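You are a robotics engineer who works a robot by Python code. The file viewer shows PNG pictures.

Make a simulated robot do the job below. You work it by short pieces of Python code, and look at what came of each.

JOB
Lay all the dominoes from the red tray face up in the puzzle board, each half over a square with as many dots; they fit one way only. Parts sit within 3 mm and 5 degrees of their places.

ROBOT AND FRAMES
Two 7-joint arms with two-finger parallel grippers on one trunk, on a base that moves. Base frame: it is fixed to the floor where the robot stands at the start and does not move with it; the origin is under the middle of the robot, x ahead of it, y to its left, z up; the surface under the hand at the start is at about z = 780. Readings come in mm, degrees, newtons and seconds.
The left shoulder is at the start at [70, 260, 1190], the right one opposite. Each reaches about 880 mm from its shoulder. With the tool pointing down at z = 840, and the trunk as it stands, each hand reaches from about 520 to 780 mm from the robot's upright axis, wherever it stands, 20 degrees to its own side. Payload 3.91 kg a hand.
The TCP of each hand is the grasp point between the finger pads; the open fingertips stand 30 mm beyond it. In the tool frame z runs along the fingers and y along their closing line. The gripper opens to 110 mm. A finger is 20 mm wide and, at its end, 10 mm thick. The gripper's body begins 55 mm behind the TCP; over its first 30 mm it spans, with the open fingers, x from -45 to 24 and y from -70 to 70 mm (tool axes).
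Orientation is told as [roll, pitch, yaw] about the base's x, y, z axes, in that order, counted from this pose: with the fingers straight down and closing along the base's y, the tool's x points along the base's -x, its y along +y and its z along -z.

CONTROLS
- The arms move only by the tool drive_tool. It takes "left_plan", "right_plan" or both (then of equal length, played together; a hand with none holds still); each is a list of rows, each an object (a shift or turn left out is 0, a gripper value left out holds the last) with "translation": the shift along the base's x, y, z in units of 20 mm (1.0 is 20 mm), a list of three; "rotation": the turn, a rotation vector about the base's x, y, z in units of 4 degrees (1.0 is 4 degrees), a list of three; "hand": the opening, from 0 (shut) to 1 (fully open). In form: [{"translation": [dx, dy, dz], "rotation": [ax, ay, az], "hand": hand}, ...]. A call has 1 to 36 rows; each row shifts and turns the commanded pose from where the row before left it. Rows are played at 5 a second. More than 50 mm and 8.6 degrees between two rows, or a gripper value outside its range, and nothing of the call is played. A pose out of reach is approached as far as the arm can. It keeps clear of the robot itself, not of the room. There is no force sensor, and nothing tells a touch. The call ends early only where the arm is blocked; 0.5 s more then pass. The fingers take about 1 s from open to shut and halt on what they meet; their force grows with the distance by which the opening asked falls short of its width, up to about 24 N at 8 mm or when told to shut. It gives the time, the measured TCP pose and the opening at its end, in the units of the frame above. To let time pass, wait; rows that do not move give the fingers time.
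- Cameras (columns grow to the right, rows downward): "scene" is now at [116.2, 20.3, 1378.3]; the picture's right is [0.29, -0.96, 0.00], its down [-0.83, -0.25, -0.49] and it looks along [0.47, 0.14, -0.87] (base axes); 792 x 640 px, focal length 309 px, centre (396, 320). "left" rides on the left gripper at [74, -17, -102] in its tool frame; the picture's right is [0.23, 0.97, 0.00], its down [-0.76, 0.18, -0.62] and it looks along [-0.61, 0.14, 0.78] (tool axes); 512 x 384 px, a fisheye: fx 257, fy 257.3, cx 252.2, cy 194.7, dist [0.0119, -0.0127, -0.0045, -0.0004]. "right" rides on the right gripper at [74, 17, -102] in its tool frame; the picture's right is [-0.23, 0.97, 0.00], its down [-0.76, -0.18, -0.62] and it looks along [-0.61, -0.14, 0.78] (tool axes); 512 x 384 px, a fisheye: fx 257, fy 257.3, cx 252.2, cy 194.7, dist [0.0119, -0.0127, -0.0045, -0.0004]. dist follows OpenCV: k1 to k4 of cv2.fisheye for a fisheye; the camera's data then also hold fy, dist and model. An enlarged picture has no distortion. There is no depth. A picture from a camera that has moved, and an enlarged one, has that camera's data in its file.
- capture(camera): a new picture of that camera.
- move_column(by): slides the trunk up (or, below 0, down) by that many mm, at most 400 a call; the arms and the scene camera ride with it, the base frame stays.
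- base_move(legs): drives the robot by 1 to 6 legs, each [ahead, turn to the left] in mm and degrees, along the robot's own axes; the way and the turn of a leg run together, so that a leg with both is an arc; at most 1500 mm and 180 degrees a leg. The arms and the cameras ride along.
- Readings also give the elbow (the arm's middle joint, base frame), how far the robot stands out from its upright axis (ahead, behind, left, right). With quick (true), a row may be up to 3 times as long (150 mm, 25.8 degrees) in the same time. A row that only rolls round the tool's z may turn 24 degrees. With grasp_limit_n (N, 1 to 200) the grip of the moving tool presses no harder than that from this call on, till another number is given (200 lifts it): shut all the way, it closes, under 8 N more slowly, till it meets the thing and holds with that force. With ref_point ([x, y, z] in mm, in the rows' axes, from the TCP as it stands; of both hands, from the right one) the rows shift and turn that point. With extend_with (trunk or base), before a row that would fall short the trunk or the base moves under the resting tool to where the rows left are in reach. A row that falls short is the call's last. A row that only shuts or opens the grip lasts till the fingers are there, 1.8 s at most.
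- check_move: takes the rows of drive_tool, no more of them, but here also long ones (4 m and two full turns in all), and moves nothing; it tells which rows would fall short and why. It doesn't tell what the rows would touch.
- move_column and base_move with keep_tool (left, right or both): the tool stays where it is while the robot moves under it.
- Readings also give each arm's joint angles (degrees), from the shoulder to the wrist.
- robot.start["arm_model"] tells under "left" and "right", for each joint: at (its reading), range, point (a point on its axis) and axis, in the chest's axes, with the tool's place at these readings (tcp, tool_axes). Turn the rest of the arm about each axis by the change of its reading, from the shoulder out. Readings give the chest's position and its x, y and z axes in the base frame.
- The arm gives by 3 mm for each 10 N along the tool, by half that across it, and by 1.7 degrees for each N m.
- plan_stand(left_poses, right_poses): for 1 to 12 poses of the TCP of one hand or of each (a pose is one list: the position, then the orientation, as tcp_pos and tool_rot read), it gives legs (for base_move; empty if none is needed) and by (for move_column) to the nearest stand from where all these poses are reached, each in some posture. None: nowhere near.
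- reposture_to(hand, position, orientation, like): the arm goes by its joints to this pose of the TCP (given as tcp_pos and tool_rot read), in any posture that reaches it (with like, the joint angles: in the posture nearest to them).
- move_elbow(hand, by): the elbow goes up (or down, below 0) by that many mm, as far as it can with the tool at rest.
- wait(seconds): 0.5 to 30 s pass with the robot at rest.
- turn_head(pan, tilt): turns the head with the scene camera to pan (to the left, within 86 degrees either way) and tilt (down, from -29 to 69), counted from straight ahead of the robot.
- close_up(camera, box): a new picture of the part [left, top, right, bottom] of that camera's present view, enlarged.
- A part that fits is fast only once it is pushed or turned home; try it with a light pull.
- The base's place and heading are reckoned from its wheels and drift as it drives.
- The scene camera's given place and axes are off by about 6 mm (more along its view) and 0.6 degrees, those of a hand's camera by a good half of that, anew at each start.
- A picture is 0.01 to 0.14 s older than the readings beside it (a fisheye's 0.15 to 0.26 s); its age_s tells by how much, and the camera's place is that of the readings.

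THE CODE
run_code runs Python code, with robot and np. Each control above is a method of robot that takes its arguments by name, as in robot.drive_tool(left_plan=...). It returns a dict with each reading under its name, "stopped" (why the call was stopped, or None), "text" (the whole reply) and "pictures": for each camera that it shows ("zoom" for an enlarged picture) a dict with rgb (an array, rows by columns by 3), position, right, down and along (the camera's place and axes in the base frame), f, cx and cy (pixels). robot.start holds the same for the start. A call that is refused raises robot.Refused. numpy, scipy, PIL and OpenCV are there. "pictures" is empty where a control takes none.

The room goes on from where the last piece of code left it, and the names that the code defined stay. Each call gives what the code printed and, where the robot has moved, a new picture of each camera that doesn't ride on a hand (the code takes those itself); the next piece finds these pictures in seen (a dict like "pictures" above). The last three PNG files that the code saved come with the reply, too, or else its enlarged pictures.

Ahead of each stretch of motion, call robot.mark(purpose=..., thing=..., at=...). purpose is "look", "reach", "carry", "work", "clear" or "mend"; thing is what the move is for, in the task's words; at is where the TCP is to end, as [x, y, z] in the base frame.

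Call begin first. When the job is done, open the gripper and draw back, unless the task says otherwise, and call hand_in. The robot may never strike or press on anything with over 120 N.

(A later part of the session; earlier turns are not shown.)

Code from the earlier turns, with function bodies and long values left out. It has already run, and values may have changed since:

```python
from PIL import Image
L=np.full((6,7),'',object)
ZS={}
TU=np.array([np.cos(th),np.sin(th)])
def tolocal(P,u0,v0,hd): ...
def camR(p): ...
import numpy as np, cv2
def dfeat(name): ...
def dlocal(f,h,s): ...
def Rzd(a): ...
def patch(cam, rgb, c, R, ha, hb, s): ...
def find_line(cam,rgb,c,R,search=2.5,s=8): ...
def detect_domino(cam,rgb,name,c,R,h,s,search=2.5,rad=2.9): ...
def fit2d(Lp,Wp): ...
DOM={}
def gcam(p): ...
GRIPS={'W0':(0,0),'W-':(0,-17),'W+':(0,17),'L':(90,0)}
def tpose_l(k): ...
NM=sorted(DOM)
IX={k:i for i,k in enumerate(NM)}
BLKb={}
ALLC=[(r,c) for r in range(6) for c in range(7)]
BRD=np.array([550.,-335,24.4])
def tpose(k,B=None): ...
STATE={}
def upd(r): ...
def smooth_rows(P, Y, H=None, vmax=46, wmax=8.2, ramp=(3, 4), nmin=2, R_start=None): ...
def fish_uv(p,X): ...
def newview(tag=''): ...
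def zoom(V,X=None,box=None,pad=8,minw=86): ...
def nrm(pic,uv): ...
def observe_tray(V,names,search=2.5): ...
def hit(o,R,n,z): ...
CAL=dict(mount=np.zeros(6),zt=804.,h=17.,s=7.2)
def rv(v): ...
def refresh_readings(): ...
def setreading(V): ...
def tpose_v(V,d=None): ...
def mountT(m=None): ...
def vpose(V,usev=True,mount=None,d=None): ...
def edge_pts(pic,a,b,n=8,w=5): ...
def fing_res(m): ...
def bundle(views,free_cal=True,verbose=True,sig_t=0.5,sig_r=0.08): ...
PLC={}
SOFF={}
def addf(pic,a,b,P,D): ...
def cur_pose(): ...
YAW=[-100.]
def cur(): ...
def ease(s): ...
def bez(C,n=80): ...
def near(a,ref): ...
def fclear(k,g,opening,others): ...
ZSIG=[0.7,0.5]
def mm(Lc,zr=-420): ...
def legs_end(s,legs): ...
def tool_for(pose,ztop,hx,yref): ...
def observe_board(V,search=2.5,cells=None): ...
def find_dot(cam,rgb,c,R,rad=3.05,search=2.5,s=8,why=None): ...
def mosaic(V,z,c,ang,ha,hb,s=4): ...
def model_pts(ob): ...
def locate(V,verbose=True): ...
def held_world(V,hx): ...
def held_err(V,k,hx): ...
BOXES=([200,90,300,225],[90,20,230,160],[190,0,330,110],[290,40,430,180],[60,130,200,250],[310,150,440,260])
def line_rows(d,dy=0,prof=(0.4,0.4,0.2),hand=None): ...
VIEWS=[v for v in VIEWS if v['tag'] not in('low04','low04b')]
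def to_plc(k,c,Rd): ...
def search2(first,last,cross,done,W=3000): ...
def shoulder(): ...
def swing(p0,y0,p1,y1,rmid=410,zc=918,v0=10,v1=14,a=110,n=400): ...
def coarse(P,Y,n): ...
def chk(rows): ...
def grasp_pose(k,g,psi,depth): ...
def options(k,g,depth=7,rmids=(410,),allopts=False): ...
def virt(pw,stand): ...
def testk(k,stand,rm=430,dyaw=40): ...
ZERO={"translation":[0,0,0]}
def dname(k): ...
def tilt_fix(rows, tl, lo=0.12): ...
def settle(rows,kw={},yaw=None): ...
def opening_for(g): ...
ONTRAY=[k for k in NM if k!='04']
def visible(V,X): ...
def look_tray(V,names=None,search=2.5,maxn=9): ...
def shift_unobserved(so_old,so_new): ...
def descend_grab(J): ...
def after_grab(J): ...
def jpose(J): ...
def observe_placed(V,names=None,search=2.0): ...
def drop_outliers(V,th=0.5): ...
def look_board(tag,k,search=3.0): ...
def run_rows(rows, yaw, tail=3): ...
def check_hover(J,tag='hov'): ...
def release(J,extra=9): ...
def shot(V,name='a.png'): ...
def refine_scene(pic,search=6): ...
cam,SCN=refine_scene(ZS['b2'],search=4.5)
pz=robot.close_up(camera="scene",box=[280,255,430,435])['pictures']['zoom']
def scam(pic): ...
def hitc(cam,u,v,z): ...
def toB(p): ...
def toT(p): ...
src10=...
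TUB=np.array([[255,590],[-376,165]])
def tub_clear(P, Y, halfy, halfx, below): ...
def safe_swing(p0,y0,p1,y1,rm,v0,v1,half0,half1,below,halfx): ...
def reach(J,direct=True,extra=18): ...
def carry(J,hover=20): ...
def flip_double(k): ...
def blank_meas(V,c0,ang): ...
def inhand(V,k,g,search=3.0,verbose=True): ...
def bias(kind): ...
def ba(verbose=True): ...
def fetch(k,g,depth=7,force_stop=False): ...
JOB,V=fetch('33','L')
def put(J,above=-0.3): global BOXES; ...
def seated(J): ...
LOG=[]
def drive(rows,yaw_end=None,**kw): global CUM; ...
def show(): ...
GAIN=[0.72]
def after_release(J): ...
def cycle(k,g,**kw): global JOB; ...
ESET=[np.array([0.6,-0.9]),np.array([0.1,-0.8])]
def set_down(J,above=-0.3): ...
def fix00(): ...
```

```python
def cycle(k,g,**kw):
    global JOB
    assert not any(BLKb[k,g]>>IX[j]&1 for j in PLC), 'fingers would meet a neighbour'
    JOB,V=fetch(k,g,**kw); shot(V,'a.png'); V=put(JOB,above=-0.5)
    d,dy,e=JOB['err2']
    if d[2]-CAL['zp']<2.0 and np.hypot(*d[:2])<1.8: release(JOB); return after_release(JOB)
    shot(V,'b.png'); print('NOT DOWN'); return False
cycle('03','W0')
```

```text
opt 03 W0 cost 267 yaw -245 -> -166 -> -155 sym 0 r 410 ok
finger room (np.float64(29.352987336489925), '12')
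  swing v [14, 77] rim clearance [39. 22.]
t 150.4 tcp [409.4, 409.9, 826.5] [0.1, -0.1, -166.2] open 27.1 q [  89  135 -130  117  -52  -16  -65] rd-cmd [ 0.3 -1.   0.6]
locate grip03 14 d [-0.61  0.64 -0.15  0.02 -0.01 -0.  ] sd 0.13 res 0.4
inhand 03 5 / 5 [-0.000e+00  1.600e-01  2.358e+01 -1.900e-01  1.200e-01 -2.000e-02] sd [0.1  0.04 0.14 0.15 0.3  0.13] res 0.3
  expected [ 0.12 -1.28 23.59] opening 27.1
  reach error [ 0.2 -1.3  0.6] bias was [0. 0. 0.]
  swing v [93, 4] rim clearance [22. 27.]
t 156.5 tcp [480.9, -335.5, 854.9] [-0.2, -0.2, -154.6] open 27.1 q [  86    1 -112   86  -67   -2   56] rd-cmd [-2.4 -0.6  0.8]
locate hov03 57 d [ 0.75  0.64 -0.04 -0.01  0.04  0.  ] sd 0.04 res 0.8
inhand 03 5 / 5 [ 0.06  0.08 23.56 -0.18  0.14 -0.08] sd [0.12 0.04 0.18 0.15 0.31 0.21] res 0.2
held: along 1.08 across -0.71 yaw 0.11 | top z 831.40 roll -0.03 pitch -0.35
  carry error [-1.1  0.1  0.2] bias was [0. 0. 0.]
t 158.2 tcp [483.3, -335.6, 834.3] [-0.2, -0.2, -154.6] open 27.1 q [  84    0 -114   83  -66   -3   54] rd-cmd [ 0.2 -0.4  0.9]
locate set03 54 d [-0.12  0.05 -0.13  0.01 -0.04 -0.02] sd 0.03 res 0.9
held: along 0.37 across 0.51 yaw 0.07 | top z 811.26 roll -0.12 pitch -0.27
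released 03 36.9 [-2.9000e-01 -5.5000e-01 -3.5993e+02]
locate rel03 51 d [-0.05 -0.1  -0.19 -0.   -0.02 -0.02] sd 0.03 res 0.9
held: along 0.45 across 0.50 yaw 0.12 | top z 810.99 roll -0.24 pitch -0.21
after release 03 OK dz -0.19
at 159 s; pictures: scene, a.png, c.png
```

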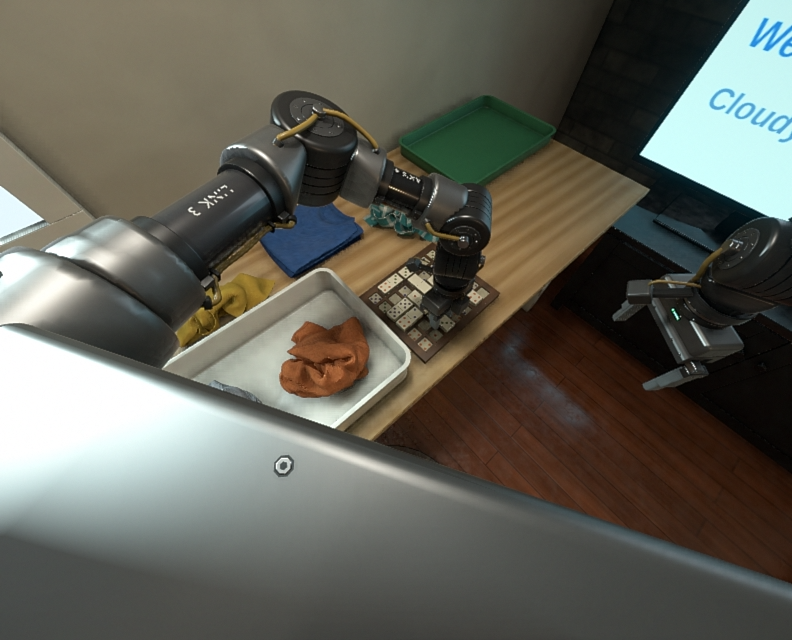

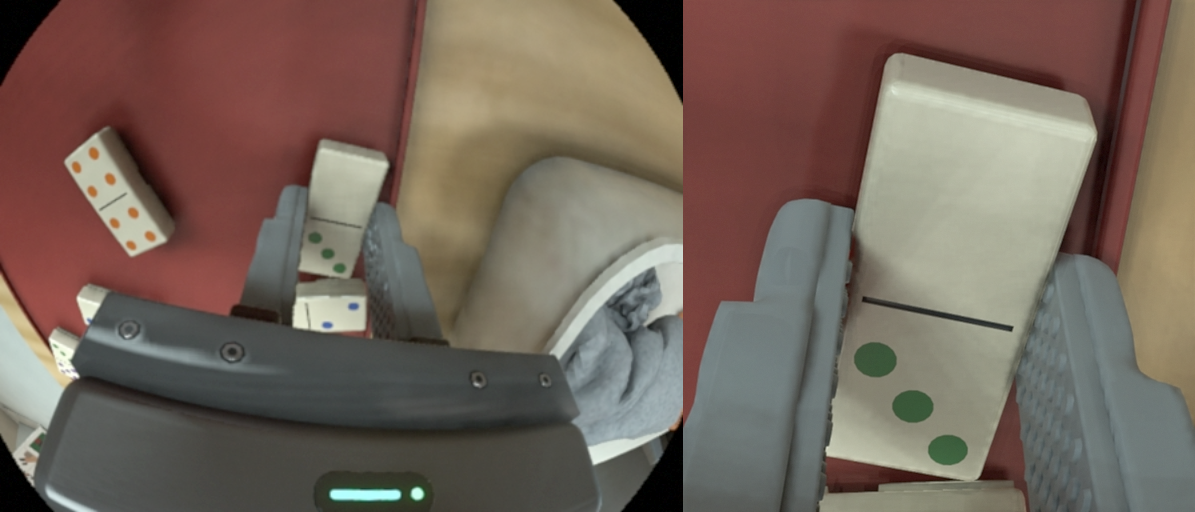

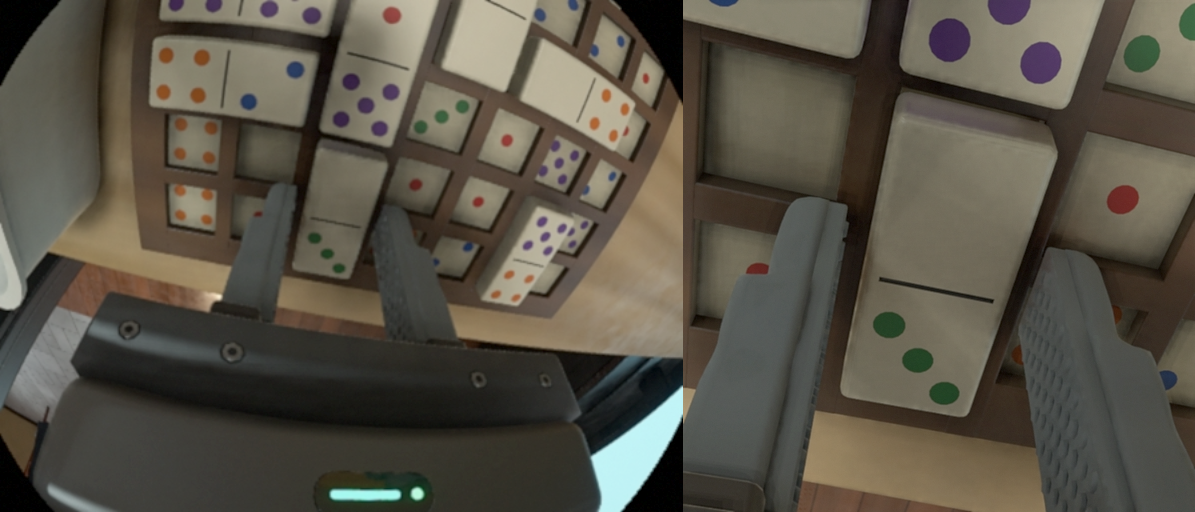

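```python
TUB[1,1]=152
cycle('44','W0')
```

```text
opt 44 W0 cost 253 yaw -155 -> -132 -> -155 sym 0 r 410 ok
finger room (np.float64(52.06075681852953), '25')
  swing v [14, 22] rim clearance [39. 39.]
t 166.1 tcp [374.2, 511.5, 824.1] [0.2, -0.3, -132.5] open 26.8 q [  85  140 -130  100  -47   -3  -49] rd-cmd [-0.9  0.9 -0.7]
locate grip44 7 d [-0.17 -0.06  0.03 -0.    0.01  0.02] sd 0.5 res 0.3
inhand 44 10 / 10 [-0.26  0.15 21.36 -0.04 -0.12  0.16] sd [0.08 0.03 0.14 0.06 0.23 0.14] res 0.5
  expected [-0.26  1.67 21.28] opening 26.8
  reach error [-1.   1.4 -1.7] bias was [0. 0. 0.]
  swing v [18, 54] rim clearance [30. 21.]
t 172.6 tcp [455.8, -273.2, 854.5] [0.1, -0.2, -155.1] open 26.8 q [  86    6 -114  103  -66   -9   66] rd-cmd [0.4 0.7 1.4]
locate hov44 43 d [ 0.01  0.09 -0.81  0.03 -0.01 -0.04] sd 0.09 res 1.1
inhand 44 10 / 10 [-0.33  0.14 21.39 -0.05 -0.15  0.16] sd [0.09 0.03 0.15 0.06 0.23 0.15] res 0.4
held: along -1.20 across 0.09 yaw -0.28 | top z 832.58 roll -0.08 pitch -0.03
  carry error [1.3 0.5 1.4] bias was [0. 0. 0.]
t 174.3 tcp [454.4, -274.6, 832.9] [0.1, -0.2, -155.1] open 26.8 q [  84    6 -115  100  -65  -10   64] rd-cmd [-0.3 -1.   1.7]
locate set44 37 d [ 0.26  0.55  0.1  -0.02  0.04 -0.02] sd 0.09 res 1.2
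held: along -0.85 across -0.05 yaw -0.27 | top z 811.12 roll -0.03 pitch -0.08
released 44 36.9 [ 0.87  0.04 -0.27]
locate rel44 37 d [ 0.45  0.04 -0.11 -0.01  0.04 -0.02] sd 0.09 res 1.2
held: along -0.69 across 0.37 yaw 0.21 | top z 811.16 roll -0.04 pitch -0.03
after release 44 OK dz -0.01
at 175 s; pictures: scene, a.png, c.png
```

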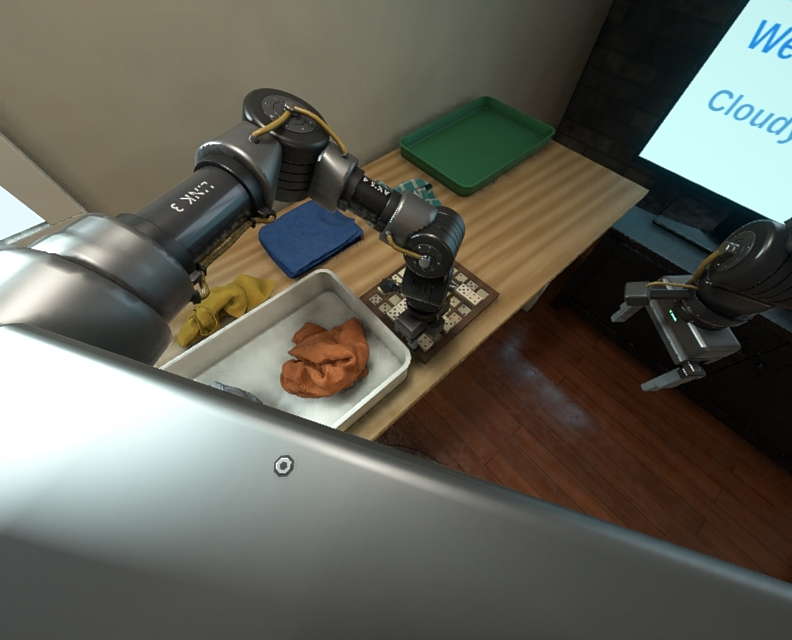

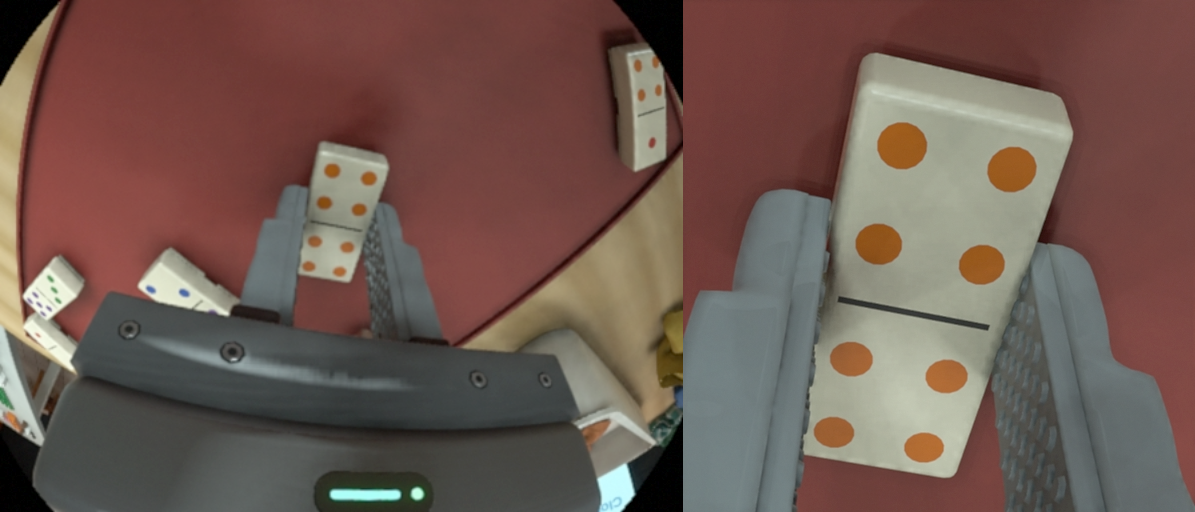

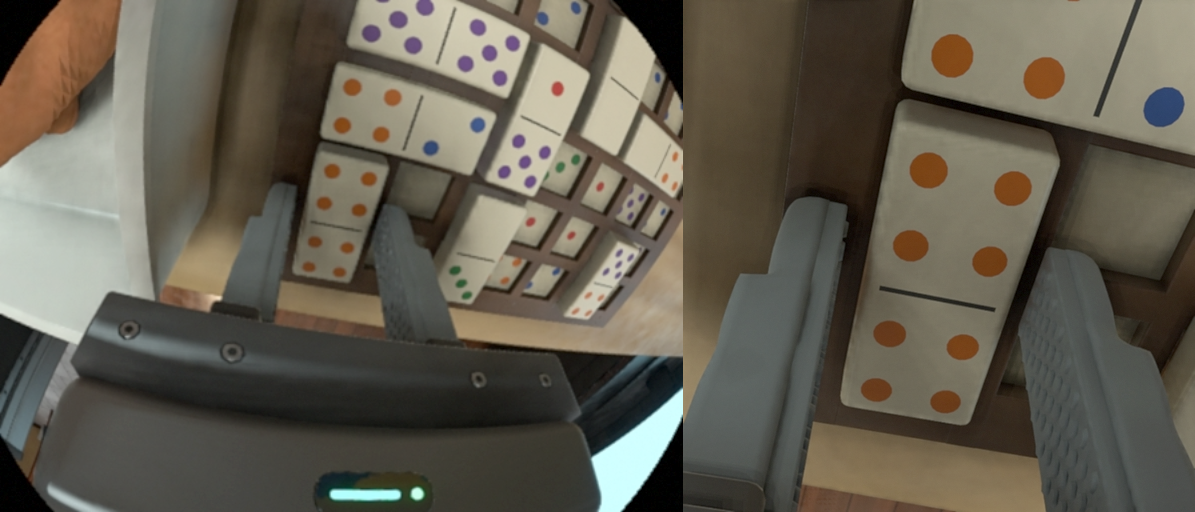

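```python
ok=cycle('14','L')
SA=tuple(STATE['robot x, y, heading']); rest=['01','05','35','13','22','02','23','11']
def pol(Pw,s):
    l=tolocal(np.array(Pw),*s)-[70,260]; return np.degrees(np.arctan2(l[:,1],l[:,0])),np.hypot(*l.T)
PP=[DOM[k][:2] for k in rest]; PB=[tpose(k)[:2] for k in rest]; out=[]
for t1 in range(0,-80,-5):
  for d in range(0,260,15):
    for t2 in range(0,90,5):
      for mode in (0,1):
        legs=[[0,t1],[d,t2]] if mode==0 else [[0,t1],[d,0],[0,t2]]
        s=legs_end(SA,legs)
        if s[:2]@TU>50: continue
        a,r=pol(PP,s); b,rb=pol(PB,s)
        m=min((127-a.max())*8,615-r.max(),(b.min()+36)*8,620-rb.max(),rb.min()-320)
        if m>0: out.append((-t1+t2+mode*15+d*0.1,m,legs,s.round(),a.max().round(),r.max().round(),b.min().round(),rb.min().round(),rb.max().round()))
out.sort(key=lambda x:x[0])
for th in (0,10,20,30):
    for o in [o for o in out if o[1]>th][:2]: print(o)
```

```text
opt 14 L cost 292 yaw -155 -> -183 -> -65 sym 0 r 410 ok
finger room (99, '')
  swing v [54, 22] rim clearance [21. 99.]
t 182.1 tcp [534.0, 500.4, 824.5] [-0.1, -0.2, 176.6] open 61.2 q [  83  116 -128   87  -46    5  -86] rd-cmd [-0.6  0.8 -0.2]
locate: too few 0
inhand 14 7 / 7 [ 1.210e+00  1.100e-01  2.165e+01 -9.001e+01 -1.300e-01  2.000e-02] sd [0.11 0.03 0.18 0.11 0.27 0.14] res 0.5
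  expected [ 0.32  0.65 21.28] opening 61.2
  reach error [-0.2  0.6 -1.7] bias was [0. 0. 0.]
  swing v [18, 4] rim clearance [99. 29.]
t 188.2 tcp [499.1, -367.2, 853.9] [-0.2, 0.2, -65.1] open 61.2 q [  85   -4 -114   74  -66    2  139] rd-cmd [1.7 0.8 0.6]
locate hov14 45 d [ 0.01 -0.32  1.01 -0.08 -0.07  0.09] sd 0.06 res 0.6
inhand 14 7 / 7 [ 1.130e+00  1.300e-01  2.165e+01 -8.999e+01 -1.100e-01  5.000e-02] sd [0.09 0.02 0.14 0.12 0.26 0.21] res 0.4
held: along -0.87 across 0.34 yaw -0.09 | top z 833.57 roll -0.18 pitch -0.05
  carry error [1.  0.1 2.4] bias was [0. 0. 0.]
t 189.9 tcp [497.7, -367.6, 832.2] [-0.2, 0.1, -65.1] open 61.2 q [  83   -4 -115   71  -65    1  137] rd-cmd [ 0.  -0.3  1.8]
locate set14 35 d [ 0.17  0.5  -0.1   0.03 -0.04  0.  ] sd 0.07 res 0.6
held: along -0.91 across 0.13 yaw -0.11 | top z 811.27 roll -0.12 pitch -0.08
released 14 70.7 [ 0.93 -0.17 -0.11]
locate rel14 33 d [-0.18  0.04  1.    0.   -0.07  0.01] sd 0.07 res 0.6
held: along -0.90 across 0.13 yaw -0.06 | top z 811.22 roll -0.05 pitch -0.05
after release 14 OK dz 0.05
(138.0, np.float64(3.4626099986388112), [[0, -45], [180, 0], [0, 60]], array([  97., -250.,  -21.]), np.float64(125.0), np.float64(599.0), np.float64(-36.0), np.float64(347.0), np.float64(543.0))
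(139.5, np.float64(0.5603129718595028), [[0, -45], [195, 0], [0, 60]], array([ 100., -265.,  -21.]), np.float64(125.0), np.float64(614.0), np.float64(-35.0), np.float64(334.0), np.float64(532.0))
(148.0, np.float64(15.443307117541622), [[0, -50], [180, 0], [0, 65]], array([  82., -252.,  -21.]), np.float64(123.0), np.float64(600.0), np.float64(-34.0), np.float64(356.0), np.float64(554.0))
(155.0, np.float64(12.029168002380743), [[0, -55], [150, 0], [0, 70]], array([  66., -223.,  -21.]), np.float64(122.0), np.float64(569.0), np.float64(-34.0), np.float64(388.0), np.float64(584.0))
(165.0, np.float64(20.42924706337851), [[0, -60], [150, 0], [0, 75]], array([  53., -222.,  -21.]), np.float64(121.0), np.float64(567.0), np.float64(-33.0), np.float64(397.0), np.float64(595.0))
(166.5, np.float64(28.69851412443097), [[0, -60], [165, 0], [0, 75]], array([  52., -237.,  -21.]), np.float64(121.0), np.float64(582.0), np.float64(-32.0), np.float64(387.0), np.float64(587.0))
at 191 s; pictures: scene, a.png, c.png
```

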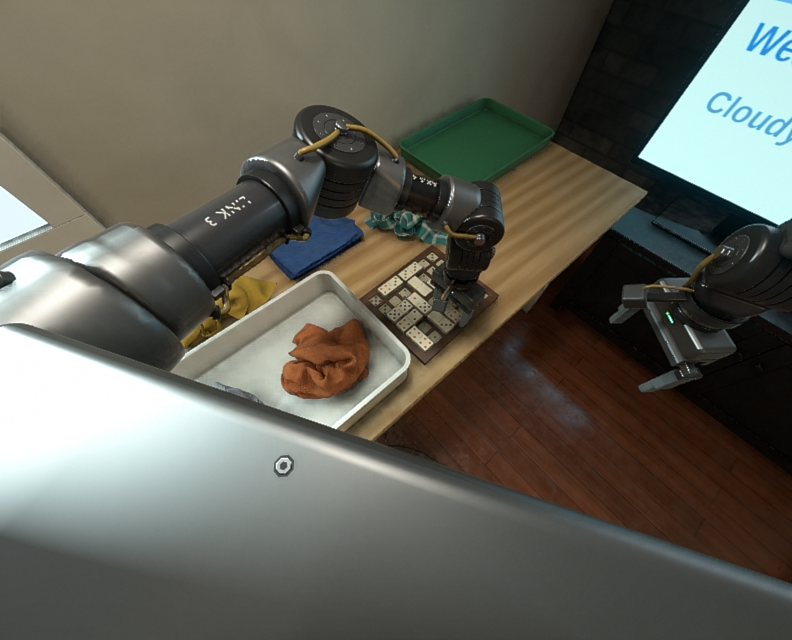

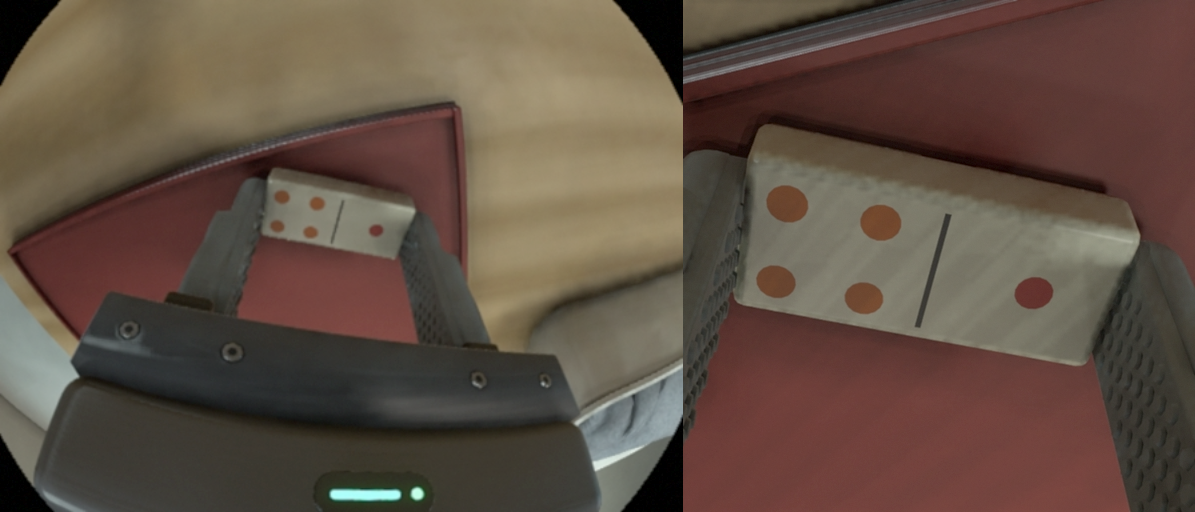

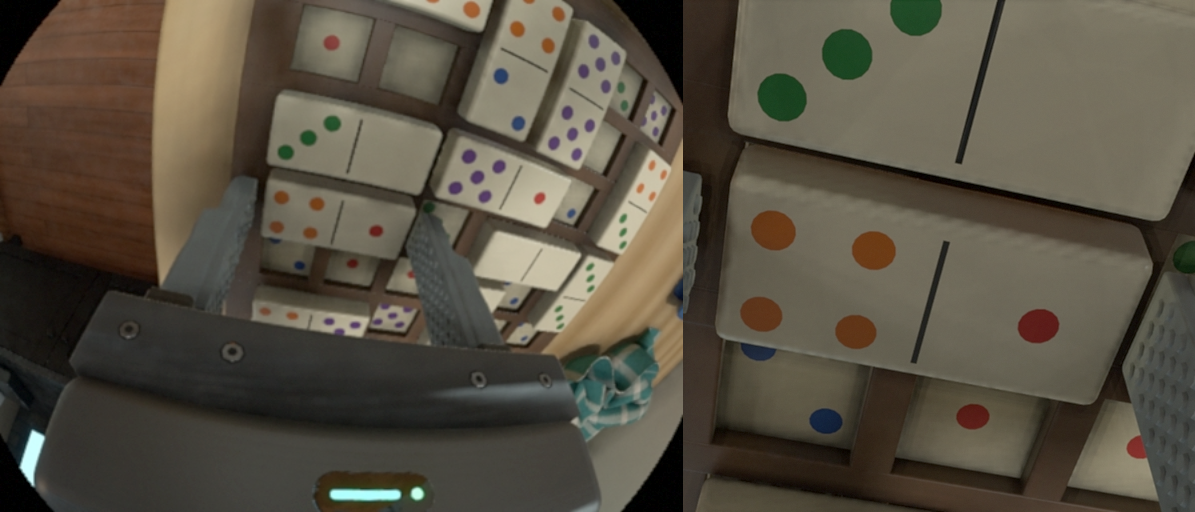

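```python
ba()
for legs in ([[0,-57],[163,0],[0,72]],[[0,-65],[165,0],[0,78]]):
    SB=legs_end(SA,legs); print(legs,SB.round(1))
    def testk(k,stand,rm=430):
        p,y,tl=cur(); g0=virt(np.r_[DOM[k][:2],CAL['zt']+23],stand); t1=virt(np.r_[tpose(k)[:2],834],stand)
        P,Y,_=swing(p,y,g0,-110,rm); P2,Y2,_=swing(g0,-110,t1,-150,rm); a,r=pol([DOM[k][:2],tpose(k)[:2]],stand)
        return '%s dir %s r %s: %s'%(k,a.round(),r.round(),chk(coarse(P,Y,17)+coarse(P2,Y2,17)).replace('left hand would fall short',''))
    for k in rest+['12','25']: print('  ',testk(k,SB))
print({k:DOM[k].round(1) for k in ONTRAY})
```

```text
BA it 1 rms 0.22 mount [ 1.72 -1.14  3.95 -0.29 -0.19  0.04] sd [0.17 0.19 0.39 0.02 0.02 0.1 ]
 zt,h,s [803.012  16.93    7.171] [0.492 0.01  0.005] B [ 559.02 -337.34   25.09  793.     33.86    7.16  811.22] fing [0.25, 0.12, 0.43, -0.11, 0.03, -0.64] {0: array([ 0.3 , -1.5 , -0.22])}
   hov44 43 [-0.    0.07 -0.95  0.03 -0.04 -0.05]
   set44 37 [ 0.25  0.53 -0.04 -0.02 -0.   -0.02]
   rel44 37 [ 0.45  0.02 -0.25 -0.    0.   -0.03]
   hov14 45 [ 0.2  -0.38  0.89 -0.08 -0.07  0.09]
   set14 35 [ 0.36  0.45 -0.2   0.03 -0.04  0.  ]
   rel14 33 [ 0.   -0.01  0.9   0.01 -0.07  0.01]
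[[0, -57], [163, 0], [0, 72]] [  60.5 -235.4  -20.6]
   01 dir [121. -28.] r [557. 382.]: ok
   05 dir [121. -33.] r [480. 547.]: ok
   35 dir [114.  -8.] r [581. 411.]: ok
   13 dir [113. -25.] r [497. 478.]: ok
   22 dir [117. -20.] r [423. 535.]: ok
   02 dir [114. -14.] r [355. 445.]: ok
   23 dir [107. -18.] r [447. 581.]: ok
   11 dir [102. -23.] r [403. 576.]: ok
   12 dir [ 93. -32.] r [434. 481.]: ok
   25 dir [104. -28.] r [524. 543.]: ok
[[0, -65], [165, 0], [0, 78]] [  37.5 -234.8  -22.6]
   01 dir [122. -24.] r [559. 389.]: ok
   05 dir [121. -30.] r [483. 553.]: ok
   35 dir [115.  -5.] r [585. 423.]: ok
   13 dir [114. -22.] r [501. 486.]: ok
   22 dir [117. -16.] r [426. 544.]: ok
   02 dir [114. -10.] r [359. 455.]: ok
   23 dir [107. -15.] r [453. 590.]: ok
   11 dir [102. -20.] r [410. 584.]: ok
   12 dir [ 93. -28.] r [444. 487.]: ok
   25 dir [104. -24.] r [531. 550.]: ok
{'01': array([112.4, 530.2,  89.3]), '02': array([194.4, 337.5, -80.3]), '05': array([130.7, 455.9, 105.9]), '11': array([ 276.6,  381.8, -118.7]), '12': array([349.5, 397. , -61. ]), '13': array([ 192.6,  479.7, -123.2]), '22': array([ 168. ,  403.1, -161.6]), '23': array([243.4, 429.8,  29.1]), '25': array([280.2, 503.7, -79.8]), '35': array([178.7, 563.2, 178.5])}
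at 191 s; pictures: scene
```

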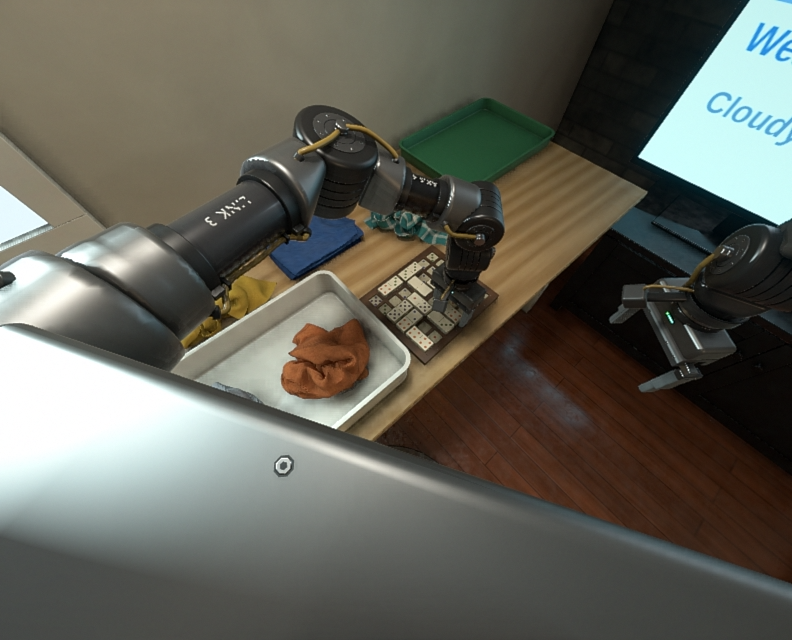

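```python
legs=[[-66,0],[0,-41.4],[207,0],[0,56.2]]; print(legs_end(SA,legs))
print('table edge u',[round(toT(hitc(scam(pz),u,v,780))[0]) for u,v in ((790,368),(482,638))])
p,y,tl=cur(); x,yy,h=STATE['robot x, y, heading']; mid=np.r_[np.array([x,yy])+Rzd(h)[:2,:2]@[505,300],932]
P=bez([p,p+[0,0,70],np.r_[p[:2],945],np.r_[(p[:2]+mid[:2])/2,932],mid]); s=np.linspace(0,1,len(P)); y1=y-40
rows=smooth_rows(P,y+(y1-y)*ease((s-0.3)/0.7),ramp=(3,3)); print(tub_clear(P,y+(y1-y)*ease((s-0.3)/0.7),53,10,30))
robot.mark(purpose="reach",thing=dname('12'),at=[float(v) for v in grasp_pose('12','L',0,7)])
run_rows(rows,y1,tail=0); show()
r=upd(robot.base_move(legs=legs)); YAW[0]=y1+15; print(r['text'])
```

```text
[  60.80021802 -235.87448738  -20.8       ]
table edge u [216, 215]
39.0
t 193.9 tcp [650.8, -121.8, 933.4] [0.1, -0.2, -104.7] open 70.7 q [ 100   39 -119  105  -66    2   86] rd-cmd [-1.   0.9  2.9]
time: 200.6
left_tcp_pos: [641.4, -155.6, 933.0]
left_tool_rot: [-0.1, -0.1, -91.6]
left_opening: 70.7
left_joint angles: [100.4, 38.5, -119.5, 105.0, -65.6, 2.3, 85.7]
left_elbow: [593.7, 58.4, 1293.0]
right_tcp_pos: [346.7, -669.5, 1000.1]
right_tool_rot: [0.0, -0.1, -92.7]
right_opening: 110.2
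right_joint angles: [110.1, 43.1, -117.1, 126.2, -71.1, 4.3, -119.5]
right_elbow: [194.6, -831.4, 1341.8]
trunk travel left (down, up): [-763.0, 177.0]
robot x, y, heading: [60.8, -236.8, -22.5]
stands out: [565.0, 284.0, 553.0, 577.0]
chest position: [60.8, -235.6, 1252.6]
chest axes: [[0.9232, -0.3843, -0.0002], [0.3843, 0.9232, 0.0008], [-0.0002, -0.0008, 1.0]]
head pan, tilt: [16.8, 60.5]
at 201 s; pictures: scene
```

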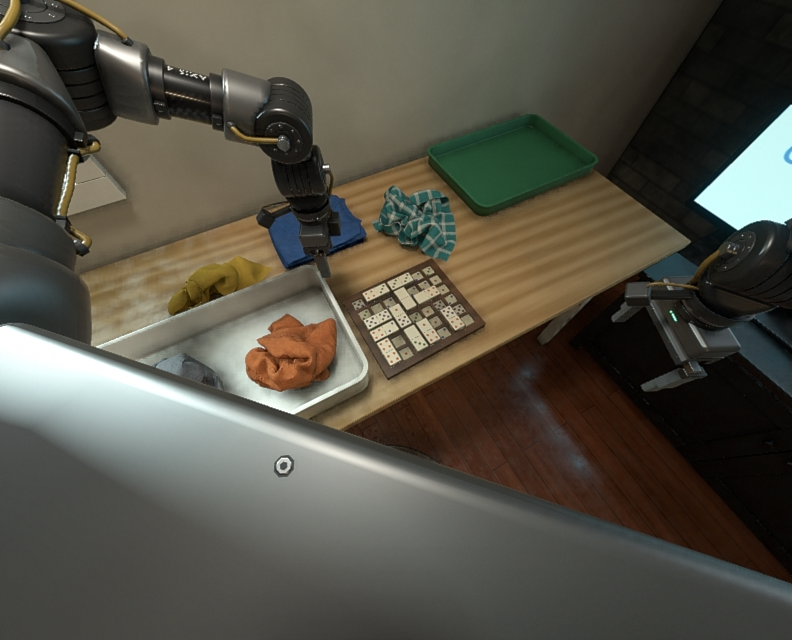

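```python
STAND=2; YAW[0]=-91.6; CUM=np.array(STATE['left_tcp_pos'],float)-LOG[-1][2]
# scene camera, with the mount correction found at the first stand
Ra=camR(ZS['b2']); SC_t=Ra.T@SCN[:3]; SC_R=Ra.T@rv(SCN[3:])@Ra
def scam(pic): c=gcam(pic); R=c['R']; c['o']=c['o']+R@SC_t; c['R']=R@SC_R; return c
pb=robot.close_up(camera="scene",box=[338,252,492,382])['pictures']['zoom']; Image.fromarray(pb['rgb']).save('a.png'); cam=scam(pb)
Lp=[];Wp=[]
for k in PLC:
    c=np.r_[BRD[:2],CAL['zp']]+Rzd(BRD[2])@np.r_[PLC[k][:2],0]; R=Rzd(BRD[2]+PLC[k][2])
    o,info=detect_domino(cam,pb['rgb'],k,c,R,CAL['h'],CAL['s'],search=4.5)
    for f,uv,X in o:
        if f[0]=='d': Lp.append(c+R@dlocal(f,CAL['h'],CAL['s'])); Wp.append(X)
print(len(Lp)); dlt=(np.array(Wp)-np.array(Lp))[:,:2]; print(np.median(dlt,0),dlt.std(0))
V=newview('B0'); Image.fromarray(cv2.resize(V['full']['rgb'],(1024,768))).save('b.png')
im,ins,A,B=patch(cam,pb['rgb'],np.r_[BRD[:2],CAL['zp']],Rzd(BRD[2]),125,140,3); im=np.ascontiguousarray(im.astype(np.uint8))
for k in PLC:
    for f in dfeat(k):
        l=np.r_[PLC[k][:2],0]+Rzd(PLC[k][2])@dlocal(f,CAL['h'],CAL['s']); cv2.circle(im,(int((140-l[1])*3),int((125-l[0])*3)),2,(255,255,0),-1)
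Image.fromarray(im).save('a.png')
```

```text
64
[-2.1214441  -2.76805243] [0.30693213 0.32239994]
at 201 s; pictures: b.png, a.png
```

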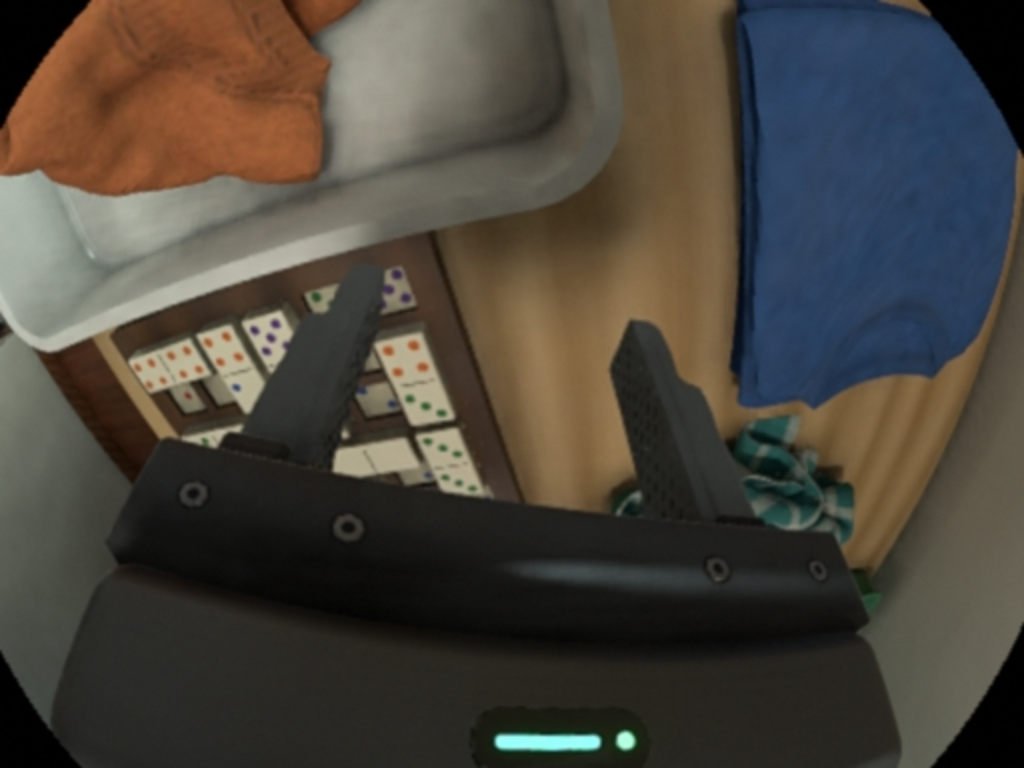

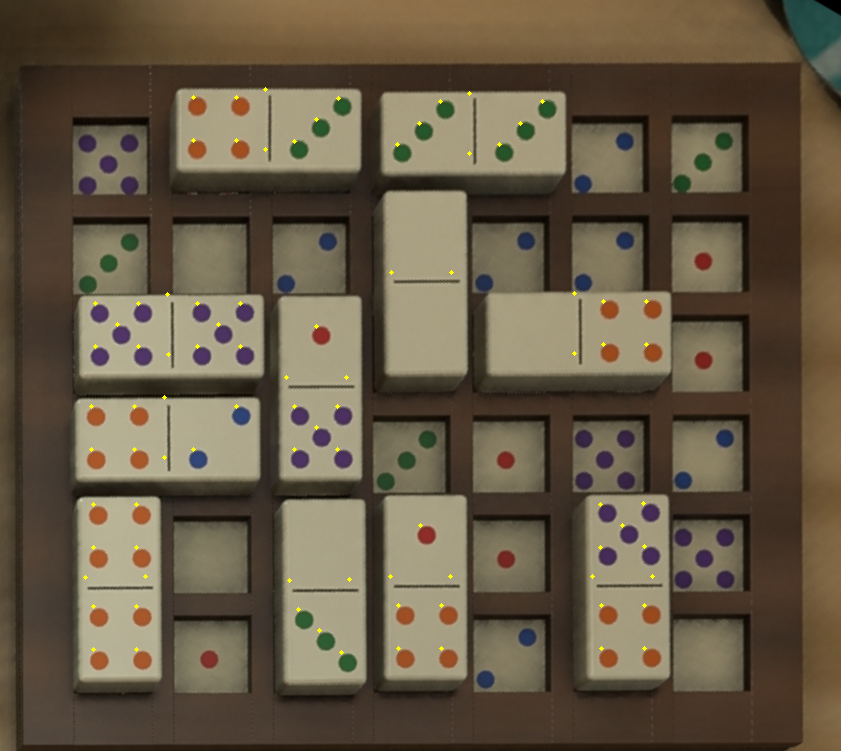

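```python
c,t,e=fit2d(Lp,Wp); print(c,t,e.max())
def applyT(c,t):
    R=Rzd(t)[:2,:2]
    for k in NM: DOM[k]=np.r_[R@DOM[k][:2]+c,DOM[k][2]+t]
    BRD[:]=np.r_[R@BRD[:2]+c,BRD[2]+t]
    for s in SOFF: SOFF[s]=np.r_[R@SOFF[s][:2]+c,SOFF[s][2]+t]
SOFF[1]=np.zeros(3); applyT(c,t); VIEWS.pop()
src10b=src10[src10.index('def reach'):src10.index('def carry')].replace("J['rm'],14,22","J['rm'],14 if p[2]<900 else 0,22").replace("ramp=(3,5 if","ramp=(3,5 if"); exec(src10b)
for k in ONTRAY: print(k,{g:round(float(fclear(k,g,(27.5 if g!='L' else 61.5)+10,ONTRAY)[0]),1) for g in GRIPS})
JOB=options('12','L',rmids=(410,480,350))
V=reach(JOB,False,12); shot(V)
```

```text
[-3.16591111 -4.62331547] 0.19690769674536068 0.49275014040603443
01 {'W0': 11.9, 'W-': 13.3, 'W+': 6.0, 'L': -1.0}
02 {'W0': 29.8, 'W-': 25.6, 'W+': 36.3, 'L': 9.9}
05 {'W0': 4.7, 'W-': 5.7, 'W+': 11.2, 'L': -1.0}
11 {'W0': 14.4, 'W-': 5.3, 'W+': 23.5, 'L': 13.8}
12 {'W0': 18.8, 'W-': 8.6, 'W+': 33.2, 'L': 27.7}
13 {'W0': 24.2, 'W-': 31.0, 'W+': 12.8, 'L': 10.9}
22 {'W0': 1.5, 'W-': 7.7, 'W+': 1.5, 'L': 1.2}
23 {'W0': 8.5, 'W-': 17.6, 'W+': 0.9, 'L': 2.2}
25 {'W0': 30.2, 'W-': 30.3, 'W+': 16.0, 'L': 12.7}
35 {'W0': 23.1, 'W-': 20.6, 'W+': 24.5, 'L': 6.0}
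  opt 12 L cost 286 yaw -92 -> -151 -> -245 sym 0 r 410 ok
  swing v [0, 44] rim clearance [39. 22.]
t 205.2 tcp [346.6, 393.2, 845.5] [0.0, -0.1, -150.8] open 72.9 q [  80  124 -122  100  -49   -1  -65] rd-cmd [0.7 0.6 1.4]
<string>:67: RuntimeWarning: invalid value encountered in scalar divide
Traceback (most recent call last):
  File "code81", line 12, in <module>
    V=reach(JOB,False,12); shot(V)
ValueError: Residuals are not finite in the initial point.
at 205 s; pictures: scene, 692_zoom.png, 693_zoom.png, 694_zoom.png
```

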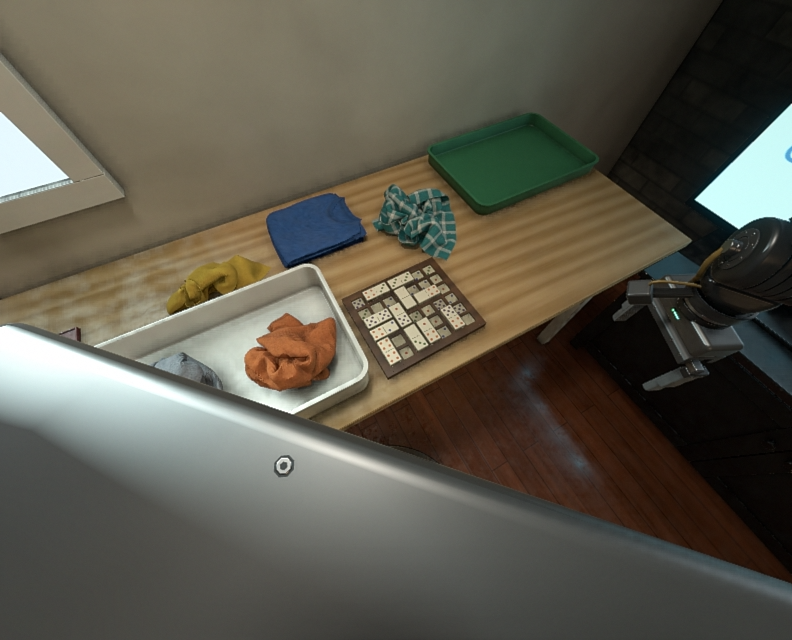

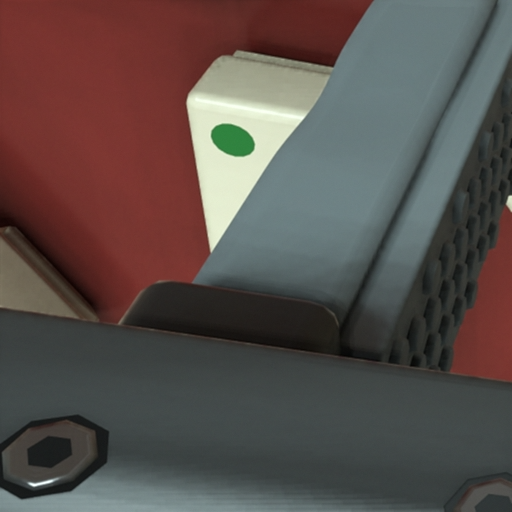

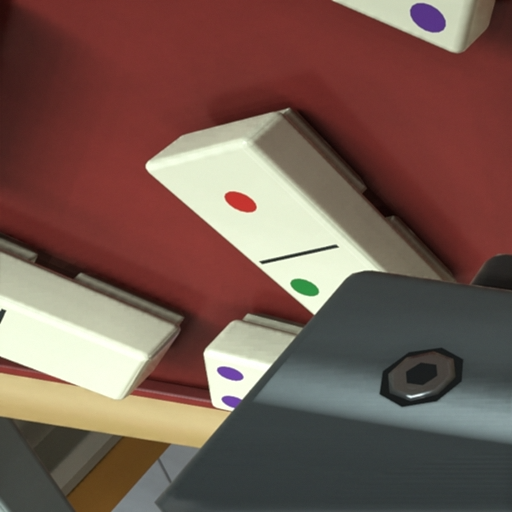

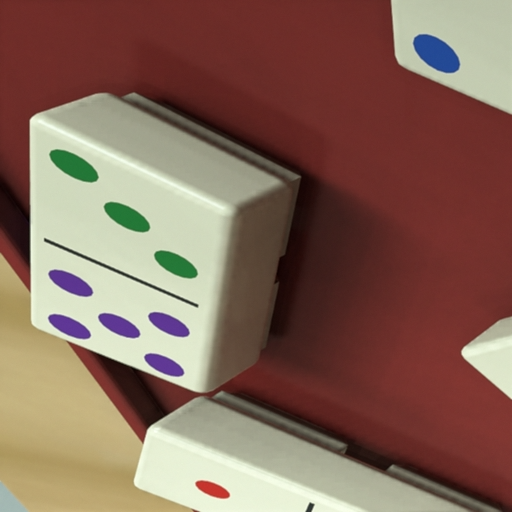

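```python
_fl=find_line
def find_line(cam,rgb,c,R,search=2.5,s=8):
    try:
        with np.errstate(all='ignore'): r=_fl(cam,rgb,c,R,search,s)
    except Exception: return None
    return r if r is not None and np.isfinite(np.array(r[0])).all() and np.isfinite(r[1]) else None
V=VIEWS[-1]; print(V['tag']); observe_tray(V,ONTRAY,search=4); locate(V); observe_tray(V,ONTRAY,search=1.5); locate(V,False); drop_outliers(V); locate(V)
ba(); print(cur(),DOM['12'])
descend_grab(JOB); V=after_grab(JOB); shot(V)
```

```text
pre12
locate pre12 3 d [-4.61 -0.67  0.75  0.03  0.04  0.11] sd 0.36 res 0.5
locate pre12 35 d [-4.62 -0.67  0.74 -0.    0.05  0.25] sd 0.08 res 0.4
BA it 3 rms 0.22 mount [ 1.72 -1.14  3.96 -0.29 -0.2   0.04] sd [0.17 0.19 0.39 0.02 0.02 0.1 ]
 zt,h,s [802.963  16.93    7.171] [0.487 0.01  0.005] B [ 558.44 -340.31   25.04  792.99   33.86    7.16  811.22] fing [0.25, 0.12, 0.43, -0.11, 0.02, -0.64] {0: array([ 0.02, -3.97, -0.27]), 1: array([-0.28, -2.47, -0.05])}
   set44 37 [ 0.25  0.53 -0.04 -0.02 -0.   -0.02]
   rel44 37 [ 0.45  0.02 -0.24 -0.    0.   -0.03]
   hov14 45 [ 0.2  -0.39  0.89 -0.08 -0.07  0.09]
   set14 35 [ 0.36  0.44 -0.2   0.03 -0.04  0.  ]
   rel14 33 [ 0.01 -0.02  0.9   0.01 -0.07  0.01]
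   pre12 35 [-0.02 -0.02  0.71 -0.    0.04  0.  ]
(array([346.24931223, 392.98797631, 846.17687641]), np.float64(-150.86069843896644), array([-0.04031363, -0.20506607])) [349.53687294 394.17974243 -61.03054284]
t 207.2 tcp [347.7, 395.1, 825.7] [0.0, -0.2, -150.8] open 61.3 q [  82  122 -127   97  -46    0  -65] rd-cmd [-1.5  1.3  1.8]
locate grip12 12 d [ 0.81  0.09  0.63  0.02 -0.01  0.  ] sd 0.4 res 0.7
inhand 12 5 / 5 [4.800e-01 1.300e-01 2.331e+01 8.987e+01 5.000e-02 1.000e-02] sd [0.08 0.03 0.12 0.13 0.27 0.14] res 0.3
  expected [ 0.37  1.36 23.31] opening 61.3
at 207 s; pictures: scene, a.png
```

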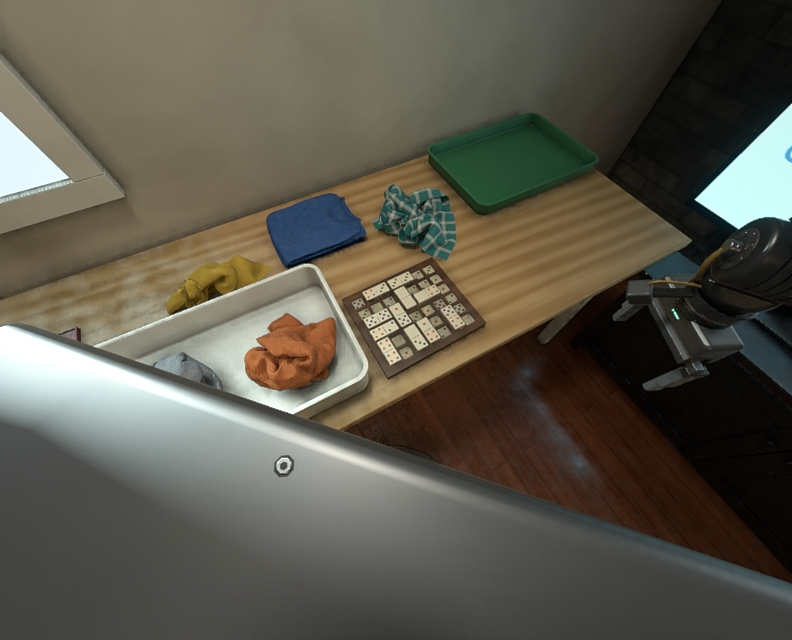

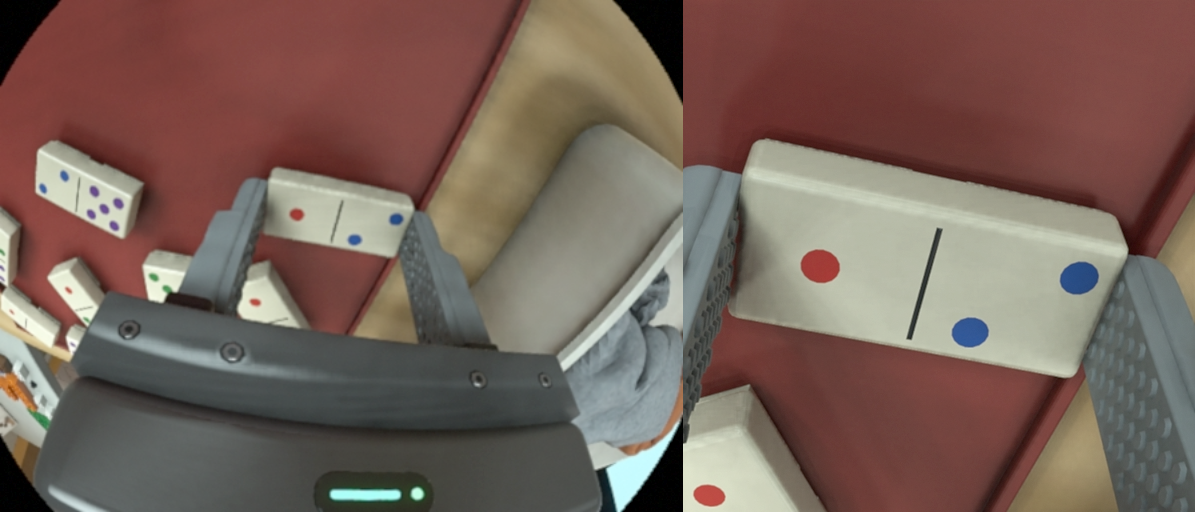

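```python
def look_board(tag,k,search=3.0):
    V=newview(tag+k)
    for b in BOXES: zoom(V,box=b)
    cells=[c for c in ALLC if L[c] not in PLC and L[c]!=k]
    observe_board(V,search=search,cells=cells); observe_placed(V,search=search)
    if len(V['obs'])<10: observe_board(V,search=4.8,cells=cells); observe_placed(V,search=4.8)
    if locate(V,verbose=False):
        observe_board(V,search=1.5,cells=cells); observe_placed(V,search=1.5); locate(V,verbose=False); drop_outliers(V); locate(V)
    if len(V['obs'])<8: raise RuntimeError('board not found')
    return V
def finish(J):
    V=put(J,above=-0.5); d,dy,e=J['err2']
    if d[2]-CAL['zp']<2.0 and np.hypot(*d[:2])<1.8: release(J); return after_release(J)
    shot(V,'b.png'); print('NOT DOWN'); return False
finish(JOB); ba()
```

```text
swing v [83, 4] rim clearance [20. 28.]
t 213.3 tcp [509.0, -401.1, 853.7] [-0.3, 0.1, 114.8] open 61.3 q [  86    0 -114   88  -66   -3  -44] rd-cmd [-2.7 -0.3  1.6]
locate hov12 46 d [ 1.74  0.24 -0.46  0.02  0.08 -0.03] sd 0.06 res 2.0
inhand 12 5 / 5 [5.200e-01 1.200e-01 2.333e+01 8.980e+01 5.000e-02 1.100e-01] sd [0.1  0.04 0.15 0.16 0.28 0.26] res 0.5
held: along 0.38 across 0.98 yaw -0.41 | top z 829.49 roll -0.00 pitch 0.31
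  carry error [-0.1 -1.1 -1.7] bias was [0. 0. 0.]
t 215.0 tcp [509.5, -398.5, 836.8] [-0.2, -0.1, 115.3] open 61.3 q [  85    0 -115   86  -65   -4  -45] rd-cmd [-0.9  1.4  3.5]
locate set12 41 d [ 1.04 -1.36  1.06 -0.01 -0.01  0.05] sd 0.05 res 0.6
held: along 0.30 across -0.31 yaw 0.04 | top z 813.77 roll -0.01 pitch 0.38
NOT DOWN
BA it 1 rms 0.22 mount [ 1.73 -1.17  3.96 -0.29 -0.2   0.03] sd [0.17 0.19 0.39 0.02 0.02 0.1 ]
 zt,h,s [802.964  16.929   7.171] [0.481 0.01  0.005] B [ 557.4  -340.06   25.02  793.01   33.86    7.16  811.23] fing [0.27, 0.12, 0.44, -0.1, 0.03, -0.63] {0: array([-0.8 , -3.63, -0.28]), 1: array([-1.18, -2.06, -0.07])}
   set14 35 [ 0.36  0.46 -0.22  0.03 -0.04  0.  ]
   rel14 33 [ 0.01 -0.    0.88  0.01 -0.07  0.01]
   pre12 35 [-0.72  0.22  0.67 -0.    0.04 -0.01]
   grip12 12 [ 0.12  0.33  0.61  0.01 -0.01 -0.01]
   hov12 46 [ 0.65  0.52 -0.5   0.02  0.06 -0.05]
   set12 41 [-0.04 -1.08  1.02 -0.01 -0.03  0.03]
at 215 s; pictures: scene, b.png
```

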